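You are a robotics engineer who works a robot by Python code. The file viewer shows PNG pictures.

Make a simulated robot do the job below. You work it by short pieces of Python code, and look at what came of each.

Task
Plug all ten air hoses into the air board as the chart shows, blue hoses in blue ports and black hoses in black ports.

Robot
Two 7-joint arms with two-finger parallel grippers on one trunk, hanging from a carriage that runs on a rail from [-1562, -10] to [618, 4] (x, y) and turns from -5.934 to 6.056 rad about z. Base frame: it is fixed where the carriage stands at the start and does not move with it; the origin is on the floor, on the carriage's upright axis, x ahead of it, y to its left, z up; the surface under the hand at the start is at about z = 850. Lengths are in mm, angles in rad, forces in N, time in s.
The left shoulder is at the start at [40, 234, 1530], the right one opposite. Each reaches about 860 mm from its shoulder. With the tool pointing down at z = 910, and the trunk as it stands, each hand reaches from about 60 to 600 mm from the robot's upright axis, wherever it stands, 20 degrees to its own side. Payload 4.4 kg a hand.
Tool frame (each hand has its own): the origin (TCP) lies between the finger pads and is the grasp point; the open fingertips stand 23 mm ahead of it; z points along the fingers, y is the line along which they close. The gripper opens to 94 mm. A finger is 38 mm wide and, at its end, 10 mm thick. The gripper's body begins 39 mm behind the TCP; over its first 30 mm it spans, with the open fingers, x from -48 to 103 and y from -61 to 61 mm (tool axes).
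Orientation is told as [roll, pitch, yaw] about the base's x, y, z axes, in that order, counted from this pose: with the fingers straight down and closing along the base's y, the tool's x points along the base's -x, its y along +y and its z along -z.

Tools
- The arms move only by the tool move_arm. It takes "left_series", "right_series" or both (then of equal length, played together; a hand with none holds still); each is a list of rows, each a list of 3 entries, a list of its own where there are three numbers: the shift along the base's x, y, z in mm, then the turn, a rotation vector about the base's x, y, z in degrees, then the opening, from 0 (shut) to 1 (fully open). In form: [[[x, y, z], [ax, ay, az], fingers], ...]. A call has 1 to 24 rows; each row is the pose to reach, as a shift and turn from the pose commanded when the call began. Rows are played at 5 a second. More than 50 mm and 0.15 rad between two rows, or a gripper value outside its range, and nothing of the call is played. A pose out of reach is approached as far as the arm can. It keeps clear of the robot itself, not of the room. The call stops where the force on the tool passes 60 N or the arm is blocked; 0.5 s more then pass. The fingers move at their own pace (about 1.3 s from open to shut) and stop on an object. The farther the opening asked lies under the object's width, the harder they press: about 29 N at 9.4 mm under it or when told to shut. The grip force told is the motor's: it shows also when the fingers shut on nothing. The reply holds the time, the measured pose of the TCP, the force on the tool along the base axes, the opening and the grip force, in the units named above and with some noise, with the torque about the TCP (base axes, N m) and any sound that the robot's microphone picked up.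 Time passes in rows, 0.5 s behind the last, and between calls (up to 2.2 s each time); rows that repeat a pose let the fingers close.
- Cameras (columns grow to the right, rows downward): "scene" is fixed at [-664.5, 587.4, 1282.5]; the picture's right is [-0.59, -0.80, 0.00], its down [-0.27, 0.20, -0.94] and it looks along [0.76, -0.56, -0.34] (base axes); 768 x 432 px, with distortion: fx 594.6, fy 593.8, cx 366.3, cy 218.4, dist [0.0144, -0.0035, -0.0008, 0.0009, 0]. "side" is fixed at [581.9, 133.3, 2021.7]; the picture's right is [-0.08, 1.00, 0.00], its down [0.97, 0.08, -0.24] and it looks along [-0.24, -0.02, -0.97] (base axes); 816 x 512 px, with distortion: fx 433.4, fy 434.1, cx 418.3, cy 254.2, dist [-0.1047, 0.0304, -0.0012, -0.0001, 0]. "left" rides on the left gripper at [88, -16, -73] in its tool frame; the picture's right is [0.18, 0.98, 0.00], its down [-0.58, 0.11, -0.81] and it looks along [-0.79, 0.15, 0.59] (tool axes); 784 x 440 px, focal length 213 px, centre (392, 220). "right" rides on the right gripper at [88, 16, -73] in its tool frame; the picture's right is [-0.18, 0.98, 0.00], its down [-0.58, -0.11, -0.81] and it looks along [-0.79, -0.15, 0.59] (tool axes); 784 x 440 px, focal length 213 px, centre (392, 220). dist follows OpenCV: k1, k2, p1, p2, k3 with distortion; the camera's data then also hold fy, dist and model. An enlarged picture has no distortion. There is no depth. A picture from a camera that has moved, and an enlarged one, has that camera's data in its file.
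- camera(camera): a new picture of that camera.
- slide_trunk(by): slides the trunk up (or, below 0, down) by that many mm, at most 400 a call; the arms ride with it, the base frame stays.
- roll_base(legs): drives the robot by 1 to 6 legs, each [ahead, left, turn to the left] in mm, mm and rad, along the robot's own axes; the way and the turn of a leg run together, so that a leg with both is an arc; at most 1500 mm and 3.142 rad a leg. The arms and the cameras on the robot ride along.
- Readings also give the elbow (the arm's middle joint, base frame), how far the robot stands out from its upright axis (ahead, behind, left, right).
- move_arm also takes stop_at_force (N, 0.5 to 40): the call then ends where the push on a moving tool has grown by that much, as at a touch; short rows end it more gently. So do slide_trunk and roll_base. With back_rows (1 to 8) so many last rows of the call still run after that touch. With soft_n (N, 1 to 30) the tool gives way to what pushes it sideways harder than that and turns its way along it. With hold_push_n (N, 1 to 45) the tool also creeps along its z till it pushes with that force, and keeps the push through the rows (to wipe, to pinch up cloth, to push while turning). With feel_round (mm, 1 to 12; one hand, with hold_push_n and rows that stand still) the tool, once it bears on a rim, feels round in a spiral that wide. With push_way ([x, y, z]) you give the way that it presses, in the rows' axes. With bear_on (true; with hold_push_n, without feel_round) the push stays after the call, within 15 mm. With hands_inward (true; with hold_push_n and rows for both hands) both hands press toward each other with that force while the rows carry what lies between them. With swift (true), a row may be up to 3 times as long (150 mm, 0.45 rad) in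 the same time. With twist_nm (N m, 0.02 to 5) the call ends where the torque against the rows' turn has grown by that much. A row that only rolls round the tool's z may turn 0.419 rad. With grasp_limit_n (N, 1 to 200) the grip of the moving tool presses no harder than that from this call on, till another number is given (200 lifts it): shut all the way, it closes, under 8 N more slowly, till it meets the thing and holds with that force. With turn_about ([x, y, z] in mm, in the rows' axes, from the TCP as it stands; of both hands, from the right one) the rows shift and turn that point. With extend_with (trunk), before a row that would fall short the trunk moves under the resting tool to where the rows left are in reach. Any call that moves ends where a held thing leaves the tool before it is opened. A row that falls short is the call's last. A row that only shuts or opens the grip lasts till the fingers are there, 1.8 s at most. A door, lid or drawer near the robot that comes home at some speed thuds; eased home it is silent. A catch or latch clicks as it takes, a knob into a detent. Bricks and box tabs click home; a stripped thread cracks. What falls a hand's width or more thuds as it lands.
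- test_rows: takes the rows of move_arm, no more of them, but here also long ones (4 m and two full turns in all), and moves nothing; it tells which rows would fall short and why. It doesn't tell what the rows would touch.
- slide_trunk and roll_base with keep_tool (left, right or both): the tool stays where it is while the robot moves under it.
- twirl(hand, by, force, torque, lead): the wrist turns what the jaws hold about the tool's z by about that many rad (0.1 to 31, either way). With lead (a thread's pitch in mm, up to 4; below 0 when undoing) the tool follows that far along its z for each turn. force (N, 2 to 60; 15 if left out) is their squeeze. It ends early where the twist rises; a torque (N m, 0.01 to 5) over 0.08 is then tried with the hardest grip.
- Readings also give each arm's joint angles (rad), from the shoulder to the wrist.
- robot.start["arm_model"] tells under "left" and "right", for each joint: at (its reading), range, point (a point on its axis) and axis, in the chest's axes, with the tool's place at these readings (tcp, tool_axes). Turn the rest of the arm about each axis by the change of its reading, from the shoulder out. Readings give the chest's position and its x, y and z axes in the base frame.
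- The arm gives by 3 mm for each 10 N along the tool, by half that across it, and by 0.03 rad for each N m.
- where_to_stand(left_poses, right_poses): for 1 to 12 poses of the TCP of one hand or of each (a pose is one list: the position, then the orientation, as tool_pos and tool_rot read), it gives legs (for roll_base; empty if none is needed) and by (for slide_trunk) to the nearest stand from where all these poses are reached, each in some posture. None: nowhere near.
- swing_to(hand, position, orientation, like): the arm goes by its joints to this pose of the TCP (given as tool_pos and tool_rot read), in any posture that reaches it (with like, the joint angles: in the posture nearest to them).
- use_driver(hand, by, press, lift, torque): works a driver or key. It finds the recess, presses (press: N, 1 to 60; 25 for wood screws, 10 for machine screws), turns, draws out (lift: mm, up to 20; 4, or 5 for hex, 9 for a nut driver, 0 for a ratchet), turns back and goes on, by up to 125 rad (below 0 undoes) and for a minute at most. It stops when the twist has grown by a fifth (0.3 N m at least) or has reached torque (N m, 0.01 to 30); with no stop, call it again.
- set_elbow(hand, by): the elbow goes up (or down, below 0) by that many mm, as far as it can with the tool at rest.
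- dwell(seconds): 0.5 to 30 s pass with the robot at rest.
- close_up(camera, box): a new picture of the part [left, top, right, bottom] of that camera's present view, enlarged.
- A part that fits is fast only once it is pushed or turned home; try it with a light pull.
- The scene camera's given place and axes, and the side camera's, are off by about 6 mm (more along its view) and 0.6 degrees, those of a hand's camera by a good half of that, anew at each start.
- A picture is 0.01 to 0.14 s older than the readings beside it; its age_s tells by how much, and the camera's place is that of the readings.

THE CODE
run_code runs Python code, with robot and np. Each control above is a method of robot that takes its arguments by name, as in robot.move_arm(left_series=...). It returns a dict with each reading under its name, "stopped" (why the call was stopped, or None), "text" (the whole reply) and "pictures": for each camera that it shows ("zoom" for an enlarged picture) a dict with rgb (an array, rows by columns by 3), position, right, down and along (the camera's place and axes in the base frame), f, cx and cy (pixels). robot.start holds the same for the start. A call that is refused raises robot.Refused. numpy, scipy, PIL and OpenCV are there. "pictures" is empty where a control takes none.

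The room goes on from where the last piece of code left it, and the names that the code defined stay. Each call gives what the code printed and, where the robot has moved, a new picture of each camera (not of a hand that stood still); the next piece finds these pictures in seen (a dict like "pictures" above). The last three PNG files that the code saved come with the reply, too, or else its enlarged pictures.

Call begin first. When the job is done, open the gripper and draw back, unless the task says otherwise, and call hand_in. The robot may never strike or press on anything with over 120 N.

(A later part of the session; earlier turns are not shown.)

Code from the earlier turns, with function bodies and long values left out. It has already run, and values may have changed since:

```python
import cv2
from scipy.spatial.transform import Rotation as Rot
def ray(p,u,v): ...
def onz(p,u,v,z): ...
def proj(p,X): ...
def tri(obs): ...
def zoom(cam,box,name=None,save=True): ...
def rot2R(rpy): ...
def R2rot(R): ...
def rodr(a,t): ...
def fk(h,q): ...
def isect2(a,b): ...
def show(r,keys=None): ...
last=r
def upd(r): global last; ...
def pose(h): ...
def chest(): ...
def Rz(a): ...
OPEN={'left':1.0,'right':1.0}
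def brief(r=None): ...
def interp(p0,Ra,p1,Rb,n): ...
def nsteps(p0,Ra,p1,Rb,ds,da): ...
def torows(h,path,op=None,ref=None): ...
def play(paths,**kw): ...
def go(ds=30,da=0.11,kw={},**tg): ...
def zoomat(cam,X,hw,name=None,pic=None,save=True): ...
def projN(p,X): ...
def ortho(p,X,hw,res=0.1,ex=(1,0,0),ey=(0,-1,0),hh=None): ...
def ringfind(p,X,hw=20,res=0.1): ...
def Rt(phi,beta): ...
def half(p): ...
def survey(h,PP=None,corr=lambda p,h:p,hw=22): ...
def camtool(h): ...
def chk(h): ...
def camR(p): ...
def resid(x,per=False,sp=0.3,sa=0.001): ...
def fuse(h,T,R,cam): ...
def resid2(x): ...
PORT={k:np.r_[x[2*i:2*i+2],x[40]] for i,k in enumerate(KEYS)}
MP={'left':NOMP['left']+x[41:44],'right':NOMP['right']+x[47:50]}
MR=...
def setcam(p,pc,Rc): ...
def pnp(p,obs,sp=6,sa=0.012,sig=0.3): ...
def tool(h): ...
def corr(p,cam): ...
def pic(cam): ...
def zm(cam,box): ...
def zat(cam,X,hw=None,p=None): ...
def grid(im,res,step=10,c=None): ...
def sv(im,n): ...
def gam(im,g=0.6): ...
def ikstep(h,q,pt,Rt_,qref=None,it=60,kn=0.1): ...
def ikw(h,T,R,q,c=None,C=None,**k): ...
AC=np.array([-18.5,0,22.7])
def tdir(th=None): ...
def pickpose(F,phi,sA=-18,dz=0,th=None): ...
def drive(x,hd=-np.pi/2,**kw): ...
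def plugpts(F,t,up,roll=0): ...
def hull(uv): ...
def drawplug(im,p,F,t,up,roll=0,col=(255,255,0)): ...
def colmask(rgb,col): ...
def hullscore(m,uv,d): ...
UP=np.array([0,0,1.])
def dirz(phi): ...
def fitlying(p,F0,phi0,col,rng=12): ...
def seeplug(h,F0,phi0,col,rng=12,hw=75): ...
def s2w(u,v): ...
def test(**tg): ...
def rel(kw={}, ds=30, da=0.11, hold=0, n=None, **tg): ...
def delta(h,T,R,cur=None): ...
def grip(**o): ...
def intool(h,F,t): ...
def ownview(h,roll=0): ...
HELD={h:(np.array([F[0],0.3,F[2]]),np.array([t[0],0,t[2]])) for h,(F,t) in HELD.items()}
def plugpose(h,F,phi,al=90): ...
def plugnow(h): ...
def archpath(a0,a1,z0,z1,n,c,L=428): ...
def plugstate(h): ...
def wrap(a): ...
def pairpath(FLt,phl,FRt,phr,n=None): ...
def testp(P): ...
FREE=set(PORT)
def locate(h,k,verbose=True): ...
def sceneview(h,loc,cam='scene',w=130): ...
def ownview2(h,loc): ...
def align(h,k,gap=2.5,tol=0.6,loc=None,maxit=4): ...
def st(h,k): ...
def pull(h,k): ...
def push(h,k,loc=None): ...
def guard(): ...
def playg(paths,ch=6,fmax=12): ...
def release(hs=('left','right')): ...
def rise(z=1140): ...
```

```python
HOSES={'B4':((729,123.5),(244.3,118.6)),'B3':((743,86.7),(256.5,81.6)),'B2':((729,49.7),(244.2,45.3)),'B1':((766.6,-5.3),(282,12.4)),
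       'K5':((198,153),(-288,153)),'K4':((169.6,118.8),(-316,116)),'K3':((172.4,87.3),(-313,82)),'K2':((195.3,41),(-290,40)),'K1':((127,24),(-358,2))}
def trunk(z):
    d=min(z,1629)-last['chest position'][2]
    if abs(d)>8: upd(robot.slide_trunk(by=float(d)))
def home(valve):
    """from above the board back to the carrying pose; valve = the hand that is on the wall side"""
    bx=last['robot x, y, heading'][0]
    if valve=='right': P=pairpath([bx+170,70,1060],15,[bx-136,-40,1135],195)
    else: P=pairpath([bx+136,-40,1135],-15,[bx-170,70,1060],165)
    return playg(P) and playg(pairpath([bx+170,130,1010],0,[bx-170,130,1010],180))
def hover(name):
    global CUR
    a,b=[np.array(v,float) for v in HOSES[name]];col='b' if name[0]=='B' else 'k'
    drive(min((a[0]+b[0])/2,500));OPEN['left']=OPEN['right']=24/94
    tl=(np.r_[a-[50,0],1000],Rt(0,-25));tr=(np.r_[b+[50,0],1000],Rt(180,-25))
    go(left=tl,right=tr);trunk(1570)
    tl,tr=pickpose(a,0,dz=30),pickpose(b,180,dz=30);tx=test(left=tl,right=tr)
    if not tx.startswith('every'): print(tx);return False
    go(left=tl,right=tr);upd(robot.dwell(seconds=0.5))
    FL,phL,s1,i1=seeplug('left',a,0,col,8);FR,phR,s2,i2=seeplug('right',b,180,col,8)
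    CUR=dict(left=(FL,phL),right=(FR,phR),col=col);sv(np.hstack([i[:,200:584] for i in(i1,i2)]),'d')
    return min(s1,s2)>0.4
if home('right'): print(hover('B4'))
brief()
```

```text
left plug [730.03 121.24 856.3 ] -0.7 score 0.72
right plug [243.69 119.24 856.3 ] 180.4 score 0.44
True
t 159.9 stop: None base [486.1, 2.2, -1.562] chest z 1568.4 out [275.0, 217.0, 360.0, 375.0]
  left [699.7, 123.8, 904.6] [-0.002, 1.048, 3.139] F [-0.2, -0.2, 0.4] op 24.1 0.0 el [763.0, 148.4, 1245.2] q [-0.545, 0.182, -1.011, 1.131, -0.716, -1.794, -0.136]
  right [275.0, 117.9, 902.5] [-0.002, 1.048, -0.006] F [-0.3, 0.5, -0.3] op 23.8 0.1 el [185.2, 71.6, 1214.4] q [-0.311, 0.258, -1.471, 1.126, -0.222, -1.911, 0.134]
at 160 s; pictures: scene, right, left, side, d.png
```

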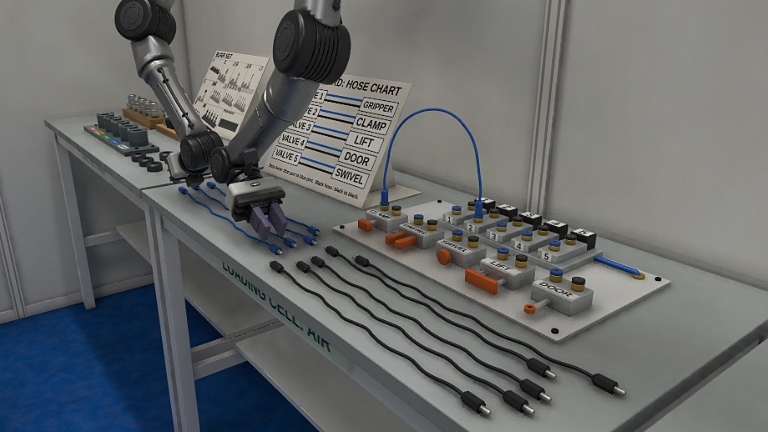

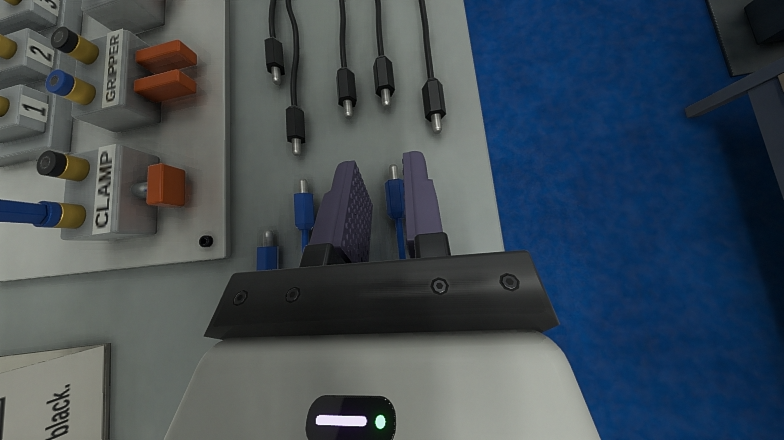

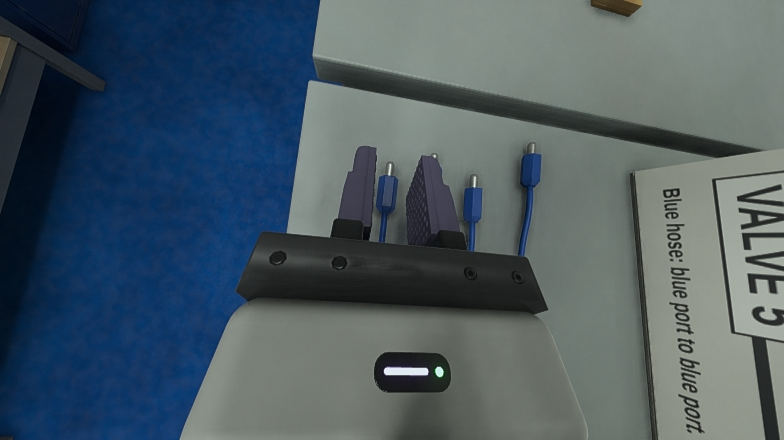

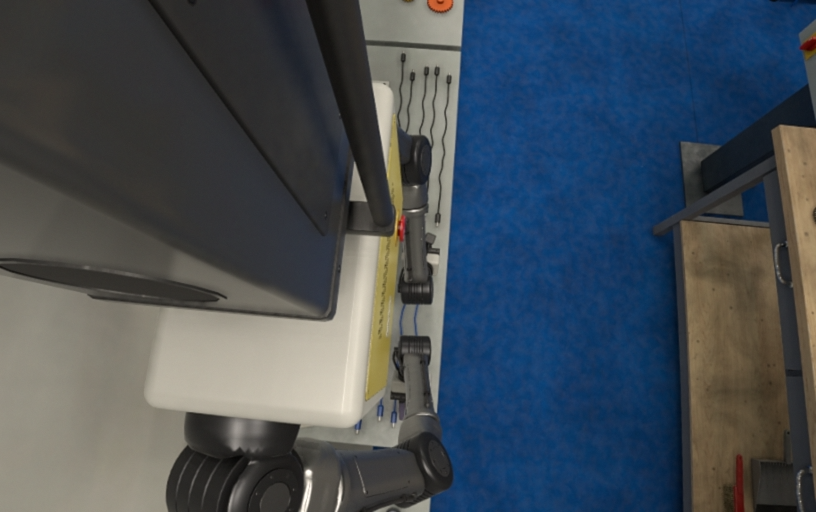

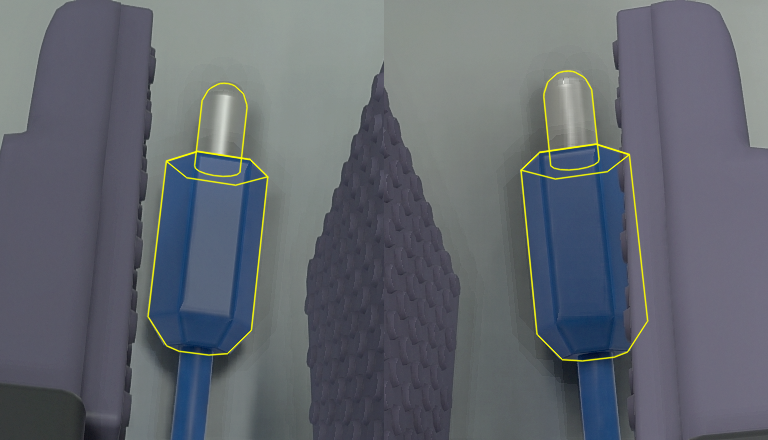

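```python
def take():
    col=CUR['col'];OPEN['left']=OPEN['right']=24/94;ims=[]
    rel(**{h:delta(h,*pickpose(*CUR[h],dz=16)) for h in('left','right')},ds=6,hold=2)
    for h in('left','right'):
        F,ph,s,im=seeplug(h,*CUR[h],col,2);CUR[h]=(F,ph)
        d,dR=delta(h,*pickpose(F,ph))
        if np.hypot(*d[:2])>1.8:
            rel(**{h:([d[0],d[1],0],dR)},hold=2);F,ph,s,im=seeplug(h,F,ph,col,2);CUR[h]=(F,ph);d,dR=delta(h,*pickpose(F,ph))
        w=np.degrees(Rot.from_matrix(dR).as_rotvec());n=int(-d[2])
        zs=list(np.linspace(0,-(n-6),5)[1:])+[-(n-6)-i for i in range(1,12)]
        rows=[[[d[0]*min(1,(i+1)/2),d[1]*min(1,(i+1)/2),float(z)],(w*min(1,(i+1)/2)).tolist(),OPEN[h]] for i,z in enumerate(zs)]
        upd(robot.move_arm(**{h+'_series':rows},stop_at_force=3));T,R=tool(h);A=T+R@AC
        print(h,'touch',bool(last['stopped']),'A',A)
        if not last['stopped'] or A[2]>852.2: print('BAD TOUCH');return False
    upd(robot.dwell(seconds=0.5))
    for h in('left','right'):
        F,ph,s,im=seeplug(h,*CUR[h],col,2);CUR[h]=(F,ph)
        T,R=tool(h);T=T+[0,0,850.3-(T+R@AC)[2]]*np.array([0,0,.7])
        Fh,t=R.T@(F-T),R.T@dirz(ph);print(h,'in tool',Fh,t)
        HELD[h]=(np.array([Fh[0],0.25,Fh[2]]),np.array([t[0],0,t[2]])/np.hypot(t[0],t[2]))
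    grip(left=0,right=0);print('grip',last['left_opening'],last['right_opening'])
    if not all(12<last[h+'_opening']<16 for h in('left','right')): return False
    rel(left=([0,0,25],None),right=([0,0,25],None),ds=6)
    c=(CUR['left'][0]+CUR['right'][0])/2
    a,b=plugnow('left')[0],plugnow('right')[0];ang=np.degrees(np.arctan2(*(a-b)[1::-1]));L=np.linalg.norm(a-b)-58
    P={'left':[],'right':[]};n=18
    for s in np.arange(1,n+1)/n:
        al=90*s;r_=np.radians(al);hc=L*np.sin(r_)/r_/2+28*np.cos(r_);z=881+(945-881)*min(1,2*s);cy=c[1]+(max(c[1],110)-c[1])*s
        for h,sg,ph in(('left',1,0),('right',-1,180)):
            P[h].append(plugpose(h,np.array([c[0],cy,z])+sg*hc*dirz(ang*(1-s)),ph+wrap(CUR[h][1]-ph)*(1-s),al))
    if not playg(P,ch=9): return False
    trunk(1629)
    sv(np.hstack([ownview(h)[1][:,180:604] for h in('left','right')]),'d')
    return True
upd(robot.set_elbow(hand='right',by=25));brief()
print(take());brief()
```

```text
t 161.1 stop: None base [486.1, 2.2, -1.562] chest z 1568.5 out [275.0, 218.0, 360.0, 364.0]
  left [700.0, 124.2, 904.7] [-0.003, 1.048, 3.137] F [-0.8, 0.9, -0.6] op 24.1 0.1 el [763.0, 148.4, 1245.2] q [-0.545, 0.182, -1.011, 1.131, -0.716, -1.794, -0.136]
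  right [275.1, 118.6, 902.6] [0.006, 1.047, -0.005] F [-0.1, 0.6, -0.9] op 23.8 0.0 el [208.6, 130.6, 1238.6] q [-0.518, 0.194, -1.049, 1.126, -0.641, -1.808, -0.098]
left plug [730.11 120.94 856.3 ] -0.7 score 0.71
left touch True A [711.26 120.92 850.27]
right plug [242.68 119.24 856.3 ] 180.5 score 0.56
right touch True A [262.03 120.52 850.68]
left plug [730.56 121.64 856.3 ] -0.6 score 0.62
left in tool [-3.42 -0.14 37.19] [0.5  0.   0.87]
right plug [243.54 119.12 856.3 ] 180.1 score 0.55
right in tool [-4.45 -0.75 35.1 ] [0.5  0.01 0.87]
grip 14.7 14.7
True
t 176.4 stop: None base [486.1, 2.2, -1.562] chest z 1626.8 out [275.0, 184.0, 564.0, 563.0]
  left [646.5, 120.4, 1037.5] [0.01, -0.524, 3.136] F [0.0, 0.6, 0.1] op 14.7 28.7 el [972.3, 128.7, 1396.2] q [-0.641, 0.803, -1.148, 1.836, -0.325, -0.407, -0.133]
  right [328.3, 120.3, 1035.1] [-0.008, -0.519, 0.002] F [-0.1, 0.8, -0.5] op 14.4 29.2 el [4.5, 111.2, 1392.8] q [-0.627, 0.803, -1.18, 1.82, -0.41, -0.408, -0.014]
at 176 s; pictures: scene, right, left, side, d.png
```

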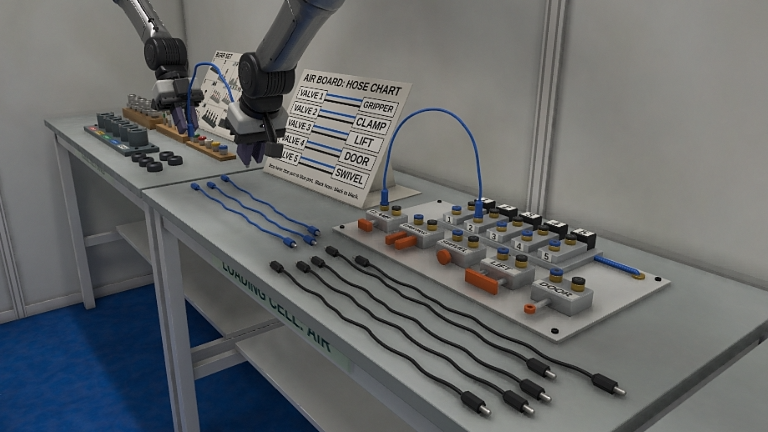

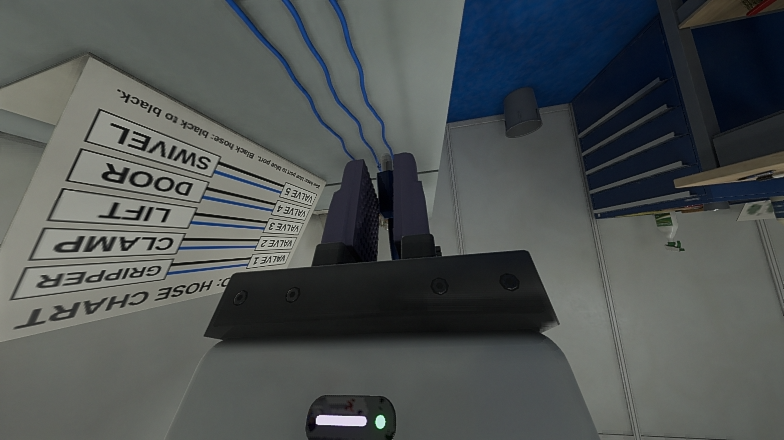

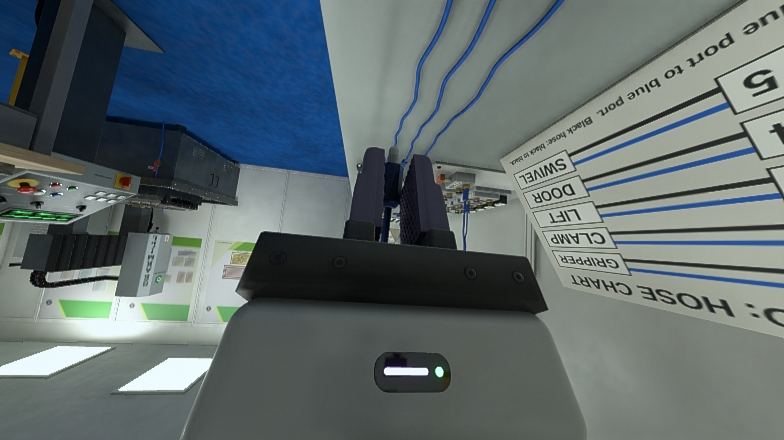

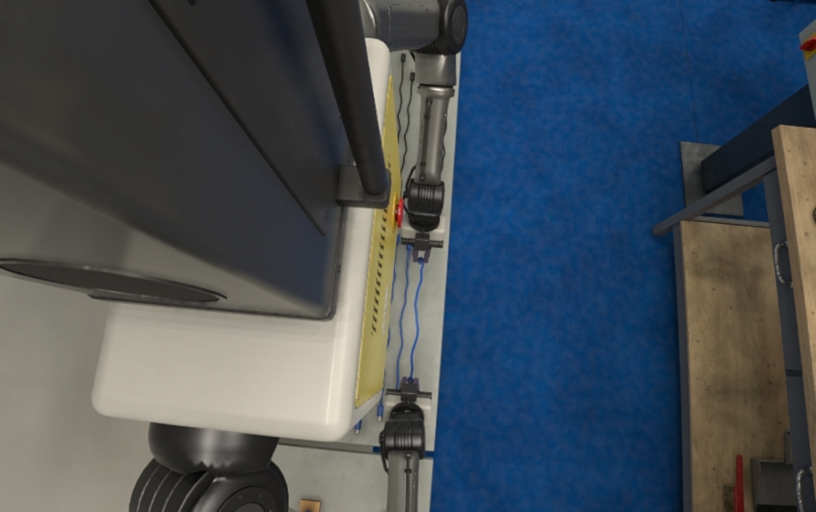

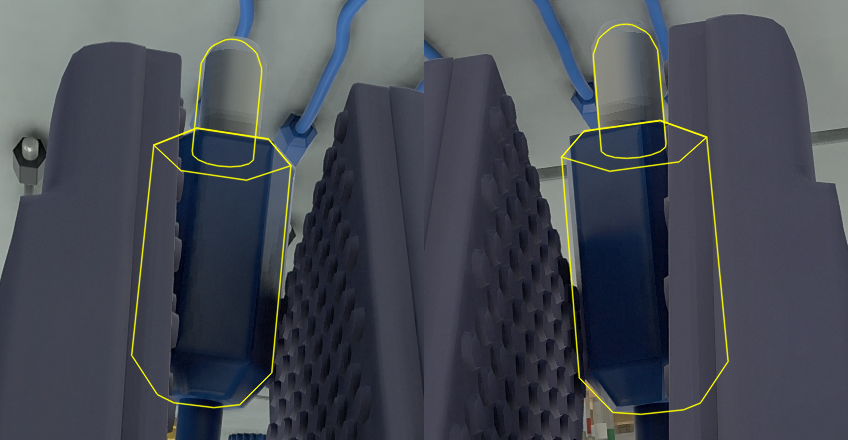

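```python
def onplane(p,u,v,A,B):
    o,d=ray(p,u,v);n=np.cross(B-A,UP);return o+d*((A-o)@n)/(d@n)
print('arch top',onplane(pic('scene'),432,109,PORT['cb'],PORT['b2']))
def leg(*a,**k):
    P=pairpath(*a,**k);tx=testp(P)
    if not tx.startswith('every'): print(tx);return False
    return playg(P)
def deliver(kl,phl,kr,phr,bx=None,zv=1135,za=1050,out=15,stop=60):
    global JOB
    valve='left' if kl[1].isdigit() else 'right';JOB=dict(left=(kl,phl),right=(kr,phr),valve=valve)
    bx=(PORT[kl][0]+PORT[kr][0])/2 if bx is None else bx
    drive(bx);bx=last['robot x, y, heading'][0]
    zl,zr=(zv,za) if valve=='left' else (za,zv)
    if valve=='left': ok=leg([bx+120,10,zl],-20,[bx-110,100,zr],160)
    else: ok=leg([bx+110,100,zl],20,[bx-120,10,zr],200)
    a=PORT[kl]+out*dirz(phl);b=PORT[kr]+out*dirz(phr)
    ok=ok and leg([*a[:2],zl],phl,[*b[:2],zr],phr)
    return ok and (stop is None or leg(a+[0,0,stop],phl,b+[0,0,stop],phr))
print(deliver('b1',-78,'gb',98));brief()
```

```text
arch top [ 163.87 -175.06 1097.31]
True
t 189.4 stop: None base [149.0, 3.2, -1.558] chest z 1627.9 out [407.0, 271.0, 333.0, 298.0]
  left [143.2, -260.2, 990.9] [-0.006, -0.529, 1.786] F [-0.1, 0.2, -0.1] op 14.7 28.7 el [412.8, -228.1, 1302.4] q [0.532, 0.159, -1.55, 1.14, 1.175, -1.225, -1.943]
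  right [135.7, -92.6, 990.0] [0.003, -0.52, -1.438] F [0.1, -0.4, 0.2] op 12.8 29.5 el [-28.4, 189.1, 1339.6] q [-0.749, -0.127, -0.469, 1.567, -0.934, -0.534, 0.785]
  >> ["left joints allow a turn about the tool's z of: [1.047, -5.411]", "right joints allow a turn about the tool's z of: [0.0, -5.411]"]
at 189 s; pictures: scene, right, left, side
```

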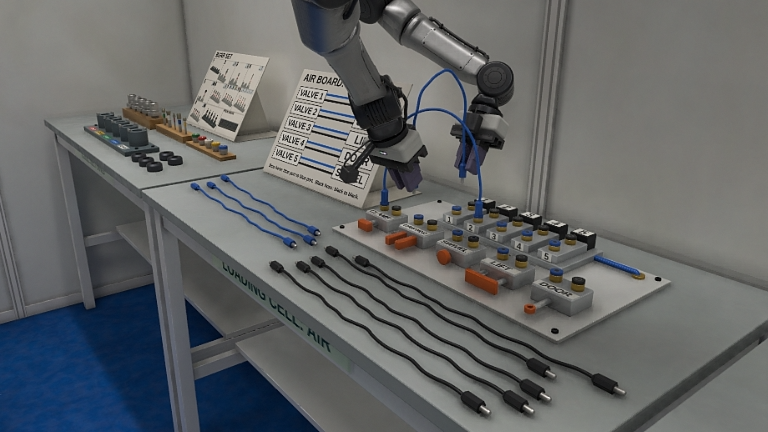

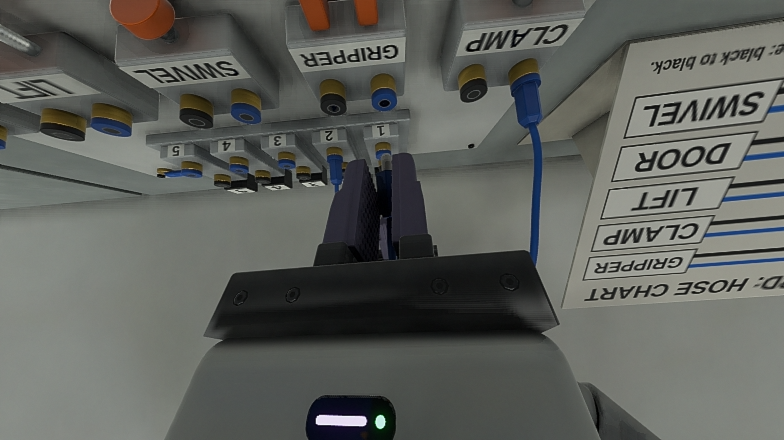

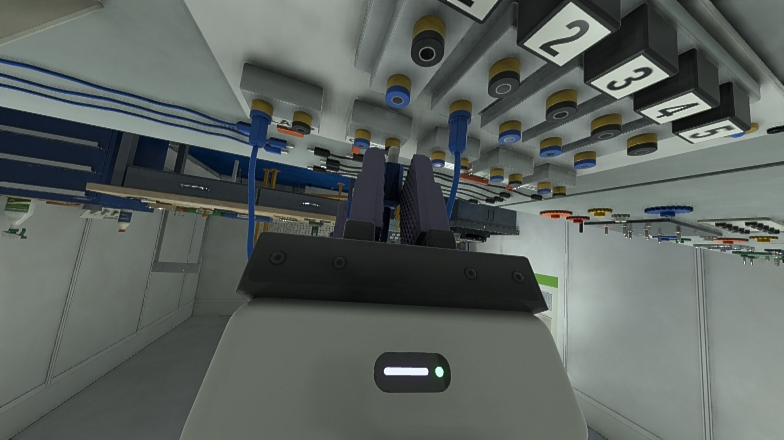

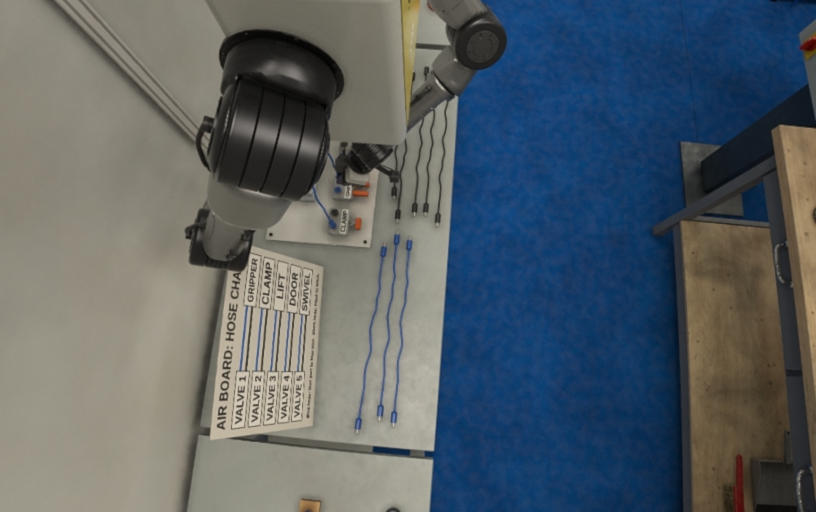

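```python
def hoverports(dz=21):
    (kl,phl),(kr,phr)=JOB['left'],JOB['right']
    ok=playg(pairpath(PORT[kl]+[0,0,dz],phl,PORT[kr]+[0,0,dz],phr,n=6));upd(robot.dwell(seconds=0.5));return ok
def rollof(h): return 30 if last[h+'_opening']<13.5 else 0
def viewplug(cam,h,loc,camloc=None,size=22):
    T,R,F,t=loc;p=zat(cam,F+5*t)
    if camloc is not None: p=setcam(p,camloc[0]+camloc[1]@MP[cam],camloc[1]@MR[cam])
    s=10/(p['f']/((F-p['position'])@p['along']));u,v=proj(p,F+6*t)
    M=np.array([[s,0,130-s*u],[0,s,220-s*v]]);im=cv2.warpAffine(gam(p['rgb'],0.6),M,(260,440),flags=cv2.INTER_CUBIC)
    q=dict(p);q['f']=p['f']*s;q['cx']=s*(p['cx']-u)+130;q['cy']=s*(p['cy']-v)+220
    drawplug(im,q,F,t,-R@tdir()[1],rollof(h));cv2.putText(im,h[0]+' by '+cam,(4,16),0,0.55,(255,80,80),2);return im
def inspect():
    global LOC
    LOC={h:locate(h,JOB[h][0]) for h in('left','right')};ims=[]
    for h,o in(('left','right'),('right','left')):
        ims+=[viewplug(h,h,LOC[h],LOC[h]),viewplug(o,h,LOC[h],LOC[o]),viewplug('scene',h,LOC[h])]
    sv(np.hstack(ims),'d')
hoverports();inspect();brief()
```

```text
left rings ['b1', 'k1', 'k2', 'gb', 'b3', 'ck'] corr [-0.26 -1.11  0.32] res 0.09 tip-port [-0.01 -1.11  6.96] t [  -0.09   -0.1  -100.  ]
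right rings ['gb', 'gk', 'ck', 'sb', 'sk'] corr [-0.62  0.3  -0.62] res 0.04 tip-port [-0.97  2.15  8.59] t [  -0.24   -0.38 -100.  ]
t 191.9 stop: None base [149.0, 3.2, -1.558] chest z 1628.0 out [392.0, 239.0, 309.0, 298.0]
  left [140.3, -245.2, 952.4] [0.001, -0.523, 1.783] F [-0.1, -0.2, 0.6] op 14.7 29.0 el [388.1, -211.5, 1297.8] q [0.483, 0.093, -1.555, 0.974, 1.166, -1.147, -2.03]
  right [137.3, -105.9, 952.5] [-0.003, -0.526, -1.428] F [-0.2, -0.6, -0.3] op 12.8 28.9 el [-31.2, 154.6, 1312.9] q [-0.637, -0.117, -0.48, 1.396, -1.014, -0.503, 0.935]
at 192 s; pictures: scene, right, left, side, d.png
```

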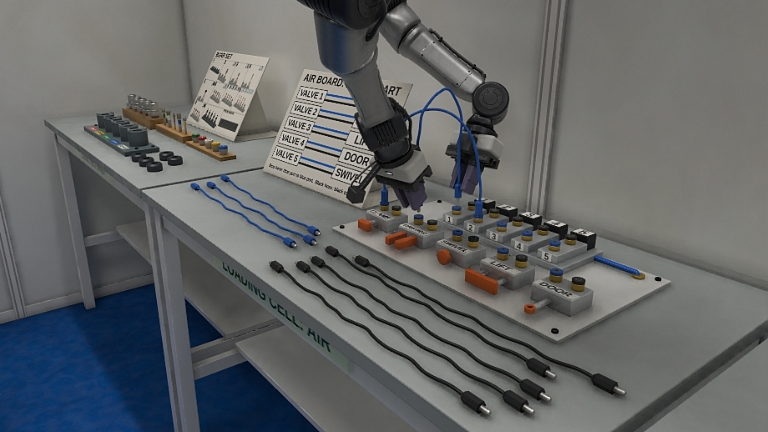

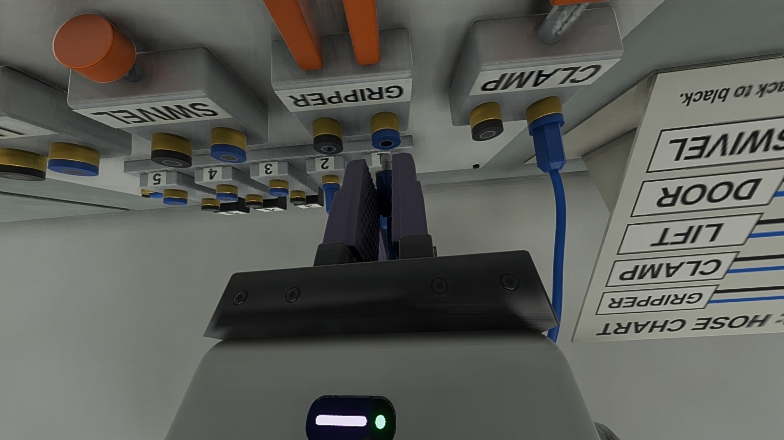

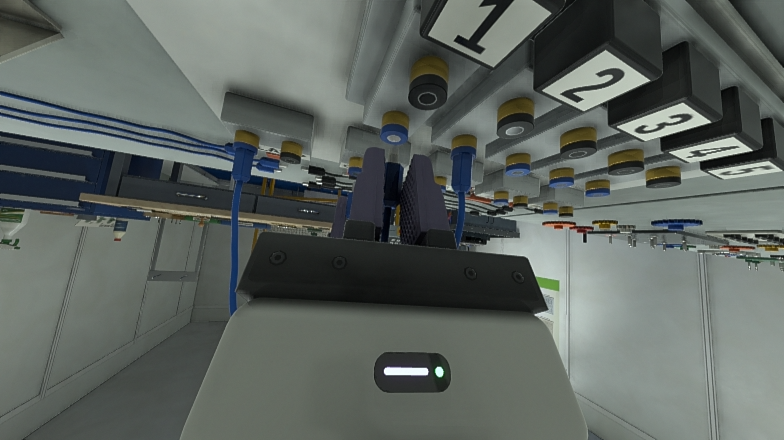

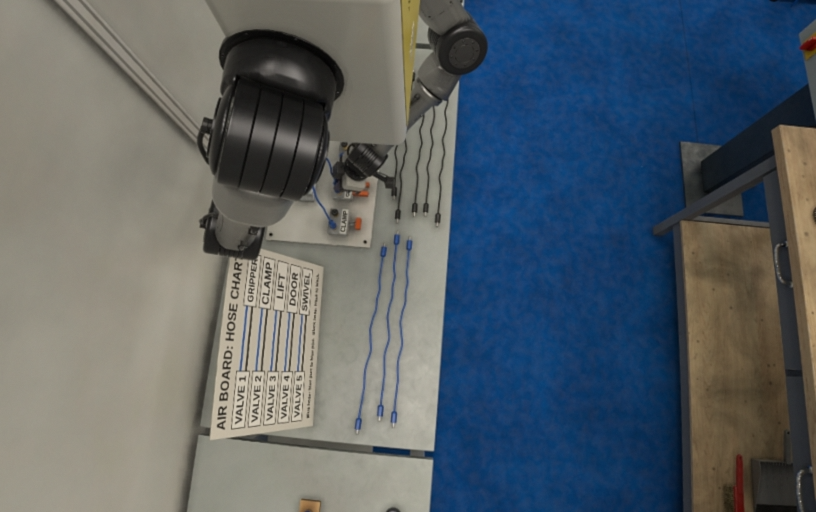

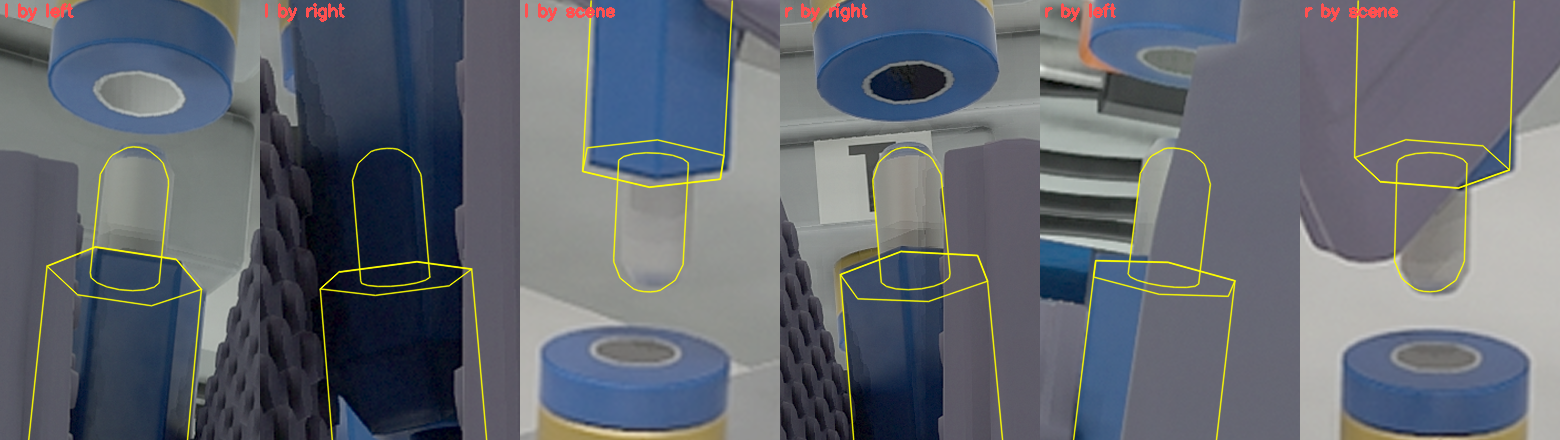

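```python
def st(h,k):
    T,R=tool(h);F=T+R@HELD[h][0]
    print('  ',h,k,'F-port',F-PORT[k],'force',last[h+'_ft_force'],'op',last[h+'_opening'],'|',(last['stopped'] or 'no stop')[:18],[l for l in last['text'].split('\n') if l.startswith('heard')])
    return F-PORT[k]
def align(h,k,gap=2.5,tol=0.75,loc=None,maxit=5):
    loc=loc or locate(h,k,False)
    for i in range(maxit):
        T,R,F,t=loc;e=PORT[k]+[0,0,gap]-(F+13*t)
        if np.hypot(*e[:2])<tol and abs(e[2])<1.7: break
        if np.linalg.norm(e)<3: e=e*0.75
        rel(**{h:(e,None)},ds=3,hold=2);loc=locate(h,k,False)
    print('  ',h,'aligned',i,loc[2]+13*loc[3]-PORT[k]);return loc
def plugboth():
    for h in('left','right'):
        k=JOB[h][0]
        if k in FREE and not(push(h,k) and pull(h,k)): return False
    return True
def seated():
    sv(np.hstack([gam(zat('scene',PORT[JOB[h][0]]+[0,0,10])['rgb'],.7)[60:380,224:544] for h in('left','right')]),'e')
if plugboth():
    release();seated();rise(1150)
brief()
```

```text
left aligned 1 [ 0.44 -0.09  2.19]
   left b1 F-port [0.74 1.07 6.3 ] force [-0.3, 0.5, 0.5] op 14.7 | stopped in row 13  []
   left b1 F-port [ 0.49  0.71 -0.23] force [0.0, -0.4, 1.5] op 14.7 | stopped in row 18  ['heard: snap']
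   left b1 F-port [ 0.36  0.66 -0.21] force [-1.8, 0.3, -0.3] op 14.7 | stopped in row 3 ( []
   right aligned 2 [-0.32 -0.48  2.06]
   right gb F-port [0.06 0.2  6.17] force [2.6, 0.9, 0.4] op 12.8 | stopped in row 14  []
   right gb F-port [ 0.27 -0.2   1.29] force [1.9, 0.3, 0.4] op 12.8 | stopped in row 18  ['heard: snap']
   right gb F-port [-0.25 -1.17  0.68] force [2.2, 1.3, -1.1] op 12.8 | stopped in row 6 ( []
t 217.7 stop: None base [146.8, 2.9, -1.562] chest z 1628.4 out [410.0, 335.0, 391.0, 302.0]
  left [147.8, -272.3, 1180.8] [-0.002, -0.523, 1.785] F [0.6, -0.2, -0.4] op 21.9 0.0 el [478.6, -271.8, 1351.2] q [0.698, 0.34, -1.452, 1.785, 1.255, -1.539, -1.55]
  right [137.9, -84.1, 1178.6] [-0.002, -0.523, -1.435] F [1.3, 0.6, -0.1] op 21.3 0.1 el [-61.2, 254.3, 1397.1] q [-0.969, -0.024, -0.728, 2.194, -0.866, -0.942, 0.541]
  >> ["left joints allow a turn about the tool's z of: [1.396, -4.712]", "right joints allow a turn about the tool's z of: [0.524, -5.585]"]
at 218 s; pictures: scene, right, left, side, e.png
```

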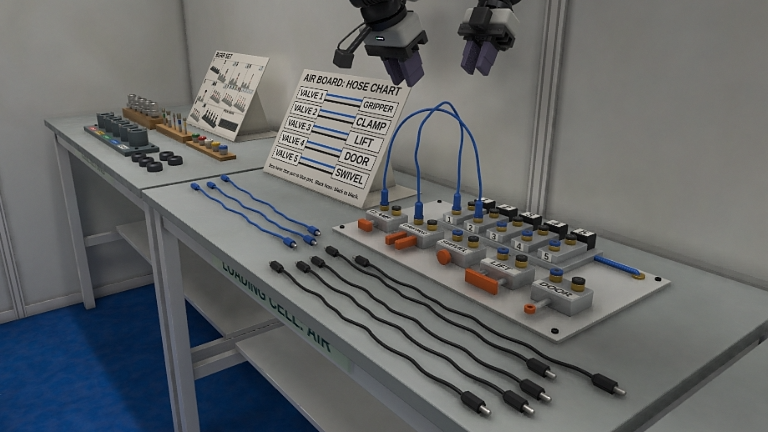

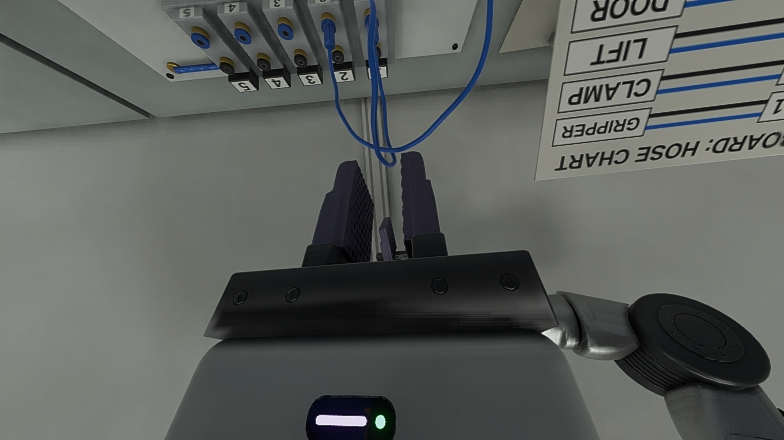

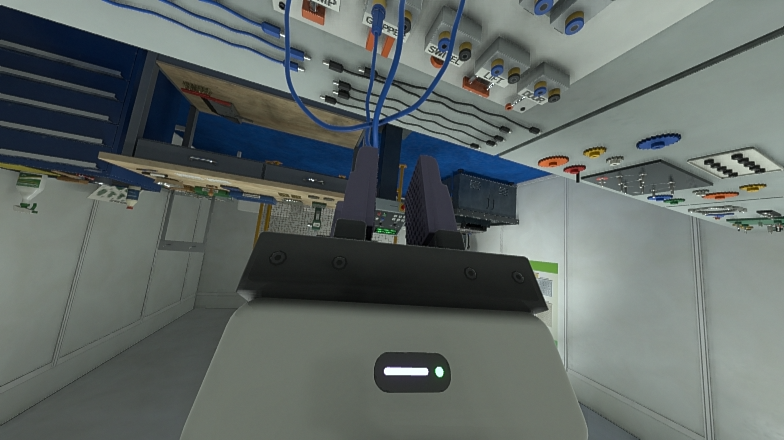

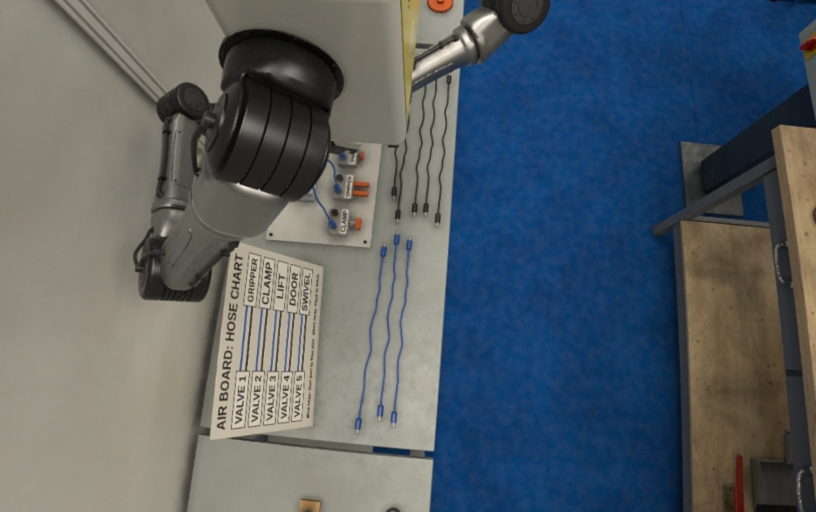

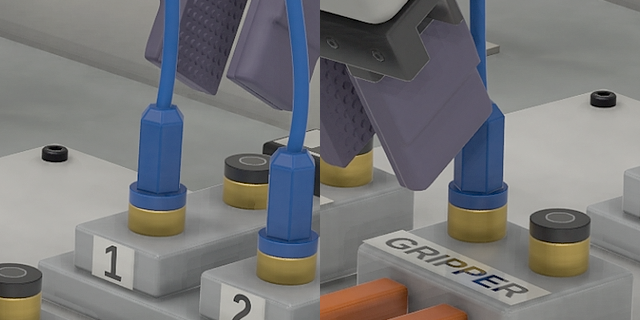

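```python
def home(valve,z=1150):
    bx=last['robot x, y, heading'][0]
    if valve=='right': ok=leg([bx+150,100,1070],20,[bx-136,-30,z],200)
    else: ok=leg([bx+136,-30,z],-20,[bx-150,100,1070],160)
    return ok and leg([bx+170,130,1010],0,[bx-170,130,1010],180)
def hover(name):
    global CUR
    a,b=[np.array(v,float) for v in HOSES[name]];col='b' if name[0]=='B' else 'k'
    drive(min((a[0]+b[0])/2,500));OPEN['left']=OPEN['right']=36/94
    tl=(np.r_[a-[50,0],1000],Rt(0,-25));tr=(np.r_[b+[50,0],1000],Rt(180,-25))
    go(left=tl,right=tr);trunk(1570)
    for h in('left','right'):
        if last[h+'_elbow'][1]<a[1]-25:
            e0=last[h+'_elbow'];upd(robot.set_elbow(hand=h,by=25));print('elbow',h,e0,last[h+'_elbow'])
    tl,tr=pickpose(a,0,dz=32),pickpose(b,180,dz=32);tx=test(left=tl,right=tr)
    if not tx.startswith('every'): print(tx);return False
    go(left=tl,right=tr);upd(robot.dwell(seconds=0.5))
    FL,phL,s1,i1=seeplug('left',a,0,col,8);FR,phR,s2,i2=seeplug('right',b,180,col,8)
    CUR=dict(left=(FL,phL),right=(FR,phR),col=col);sv(np.hstack([i[:,200:584] for i in(i1,i2)]),'c')
    print('q',last['left_joint angles'],last['right_joint angles'])
    return min(s1,s2)>0.4
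print(home('left') and hover('B3') and take());brief()
```

```text
left plug [743.93  84.96 856.3 ] 0.3 score 0.71
right plug [257.17  81.41 856.3 ] 180.2 score 0.71
q [-0.517, 0.199, -0.976, 1.187, -0.714, -1.805, -0.208] [-0.387, 0.25, -1.222, 1.187, -0.464, -1.897, -0.072]
left plug [743.25  85.73 856.3 ] 0.8 score 0.61
left touch True A [725.48  85.06 849.94]
right plug [256.98  82.32 856.3 ] 180.1 score 0.65
right touch True A [275.13  81.77 850.49]
left plug [743.91  85.37 856.3 ] 0.6 score 0.6
left in tool [-3.95 -0.28 35.88] [ 0.5  -0.    0.86]
right plug [256.54  81.36 856.3 ] 180.1 score 0.53
right in tool [-4.65 -1.16 35.08] [0.5  0.   0.87]
grip 14.5 14.7
True
t 248.7 stop: None base [495.1, 4.4, -1.566] chest z 1628.6 out [275.0, 186.0, 563.0, 560.0]
  left [658.8, 111.6, 1031.0] [0.0, -0.526, -3.136] F [-1.0, 0.0, -0.9] op 14.4 29.3 el [977.8, 124.6, 1397.9] q [-0.646, 0.796, -1.105, 1.819, -0.23, -0.384, -0.215]
  right [343.1, 108.5, 1028.7] [-0.003, -0.514, 0.002] F [-0.1, 0.0, -0.3] op 14.7 29.2 el [8.0, 87.9, 1377.0] q [-0.49, 0.808, -1.321, 1.817, -0.426, -0.459, 0.084]
at 249 s; pictures: scene, right, left, side, c.png, d.png
```

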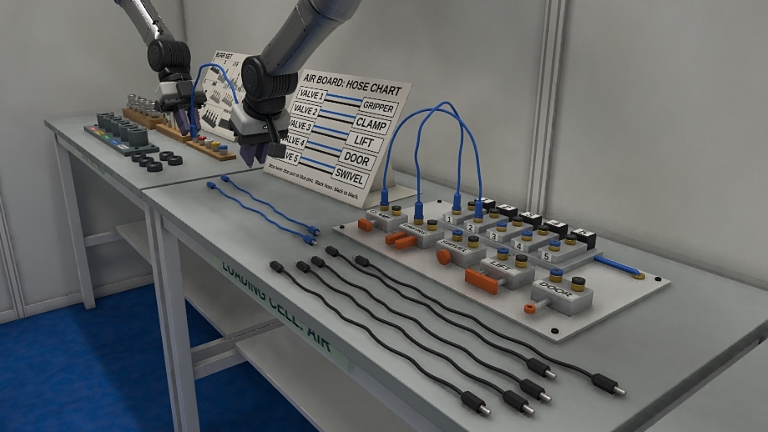

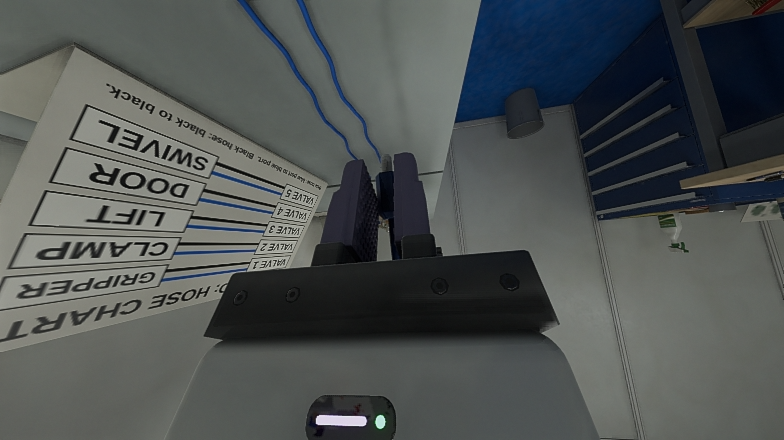

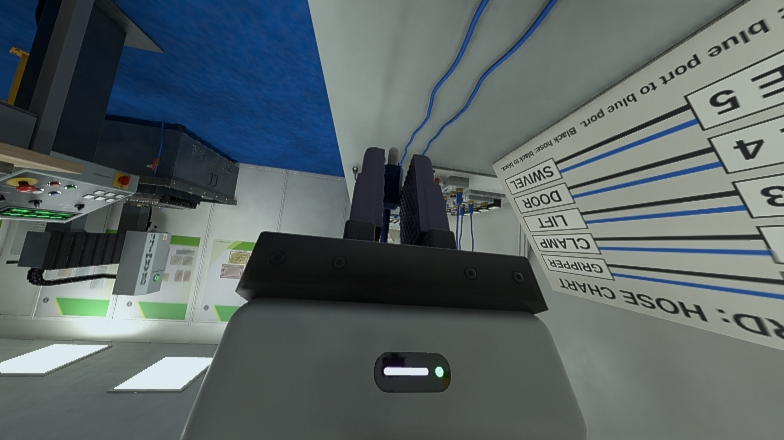

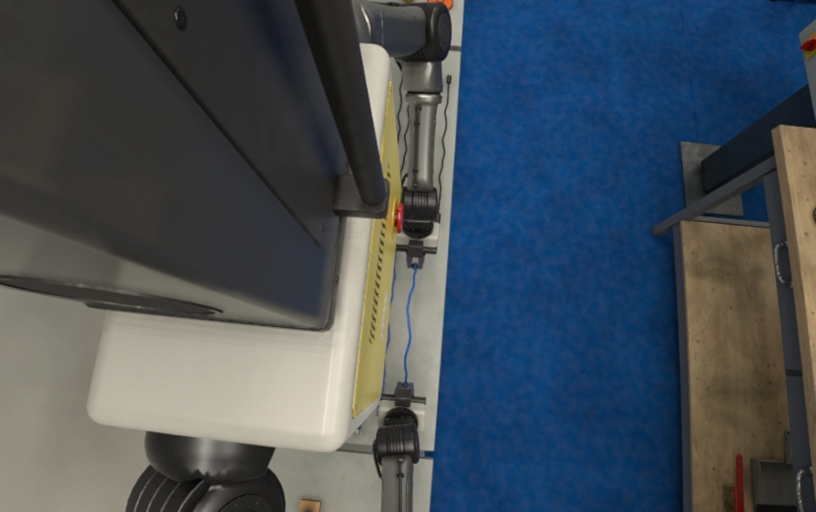

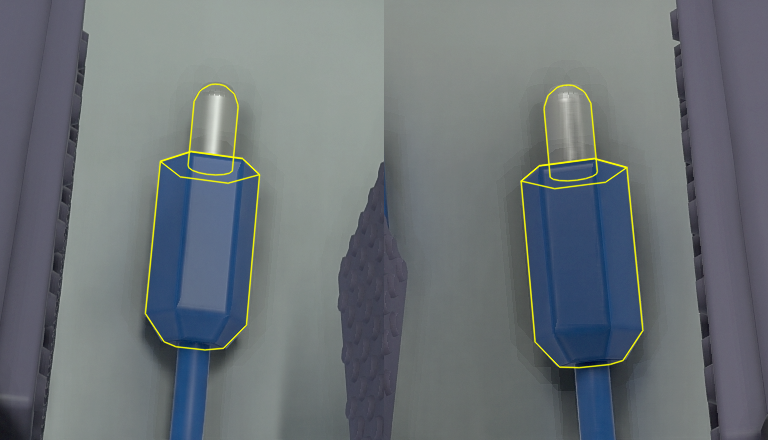

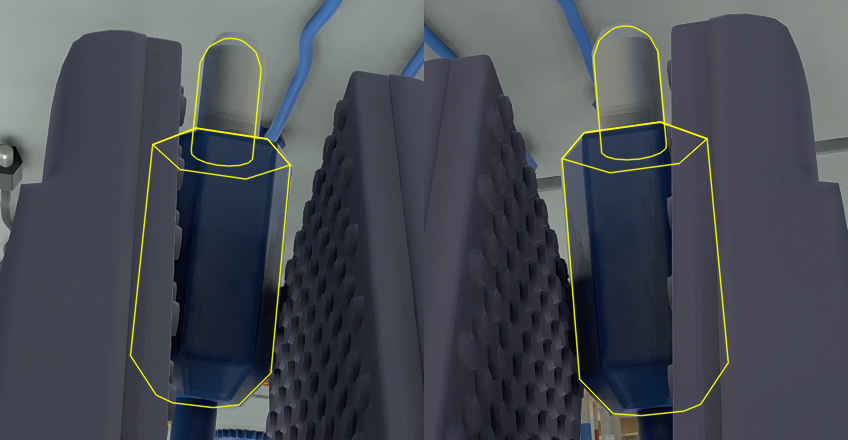

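```python
if deliver('b4',-55,'db',135) and hoverports(): inspect()
brief()
```

```text
left rings ['k4', 'b5', 'b3', 'k5', 'k3'] corr [-0.3  -0.73 -0.79] res 0.07 tip-port [2.67 1.49 6.54] t [   0.47   -0.37 -100.  ]
right rings ['db', 'lk', 'lb'] corr [-0.14  0.22 -0.05] res 0.03 tip-port [-1.97  0.19  9.43] t [  -0.38   -0.   -100.  ]
t 263.8 stop: None base [-100.7, -3.5, -1.58] chest z 1628.6 out [371.0, 150.0, 423.0, 445.0]
  left [-24.1, -240.8, 951.4] [-0.002, -0.52, 2.182] F [0.3, -0.2, -0.2] op 14.4 28.5 el [239.4, -180.7, 1293.8] q [0.375, 0.384, -1.415, 1.227, 1.154, -0.993, -1.782]
  right [-188.3, -116.8, 952.5] [-0.002, -0.518, -0.785] F [-0.5, 0.1, 0.0] op 14.7 29.1 el [-461.4, 72.9, 1290.6] q [-0.377, 0.415, -0.922, 1.555, -0.318, -0.513, 0.41]
at 264 s; pictures: scene, right, left, side, d.png
```

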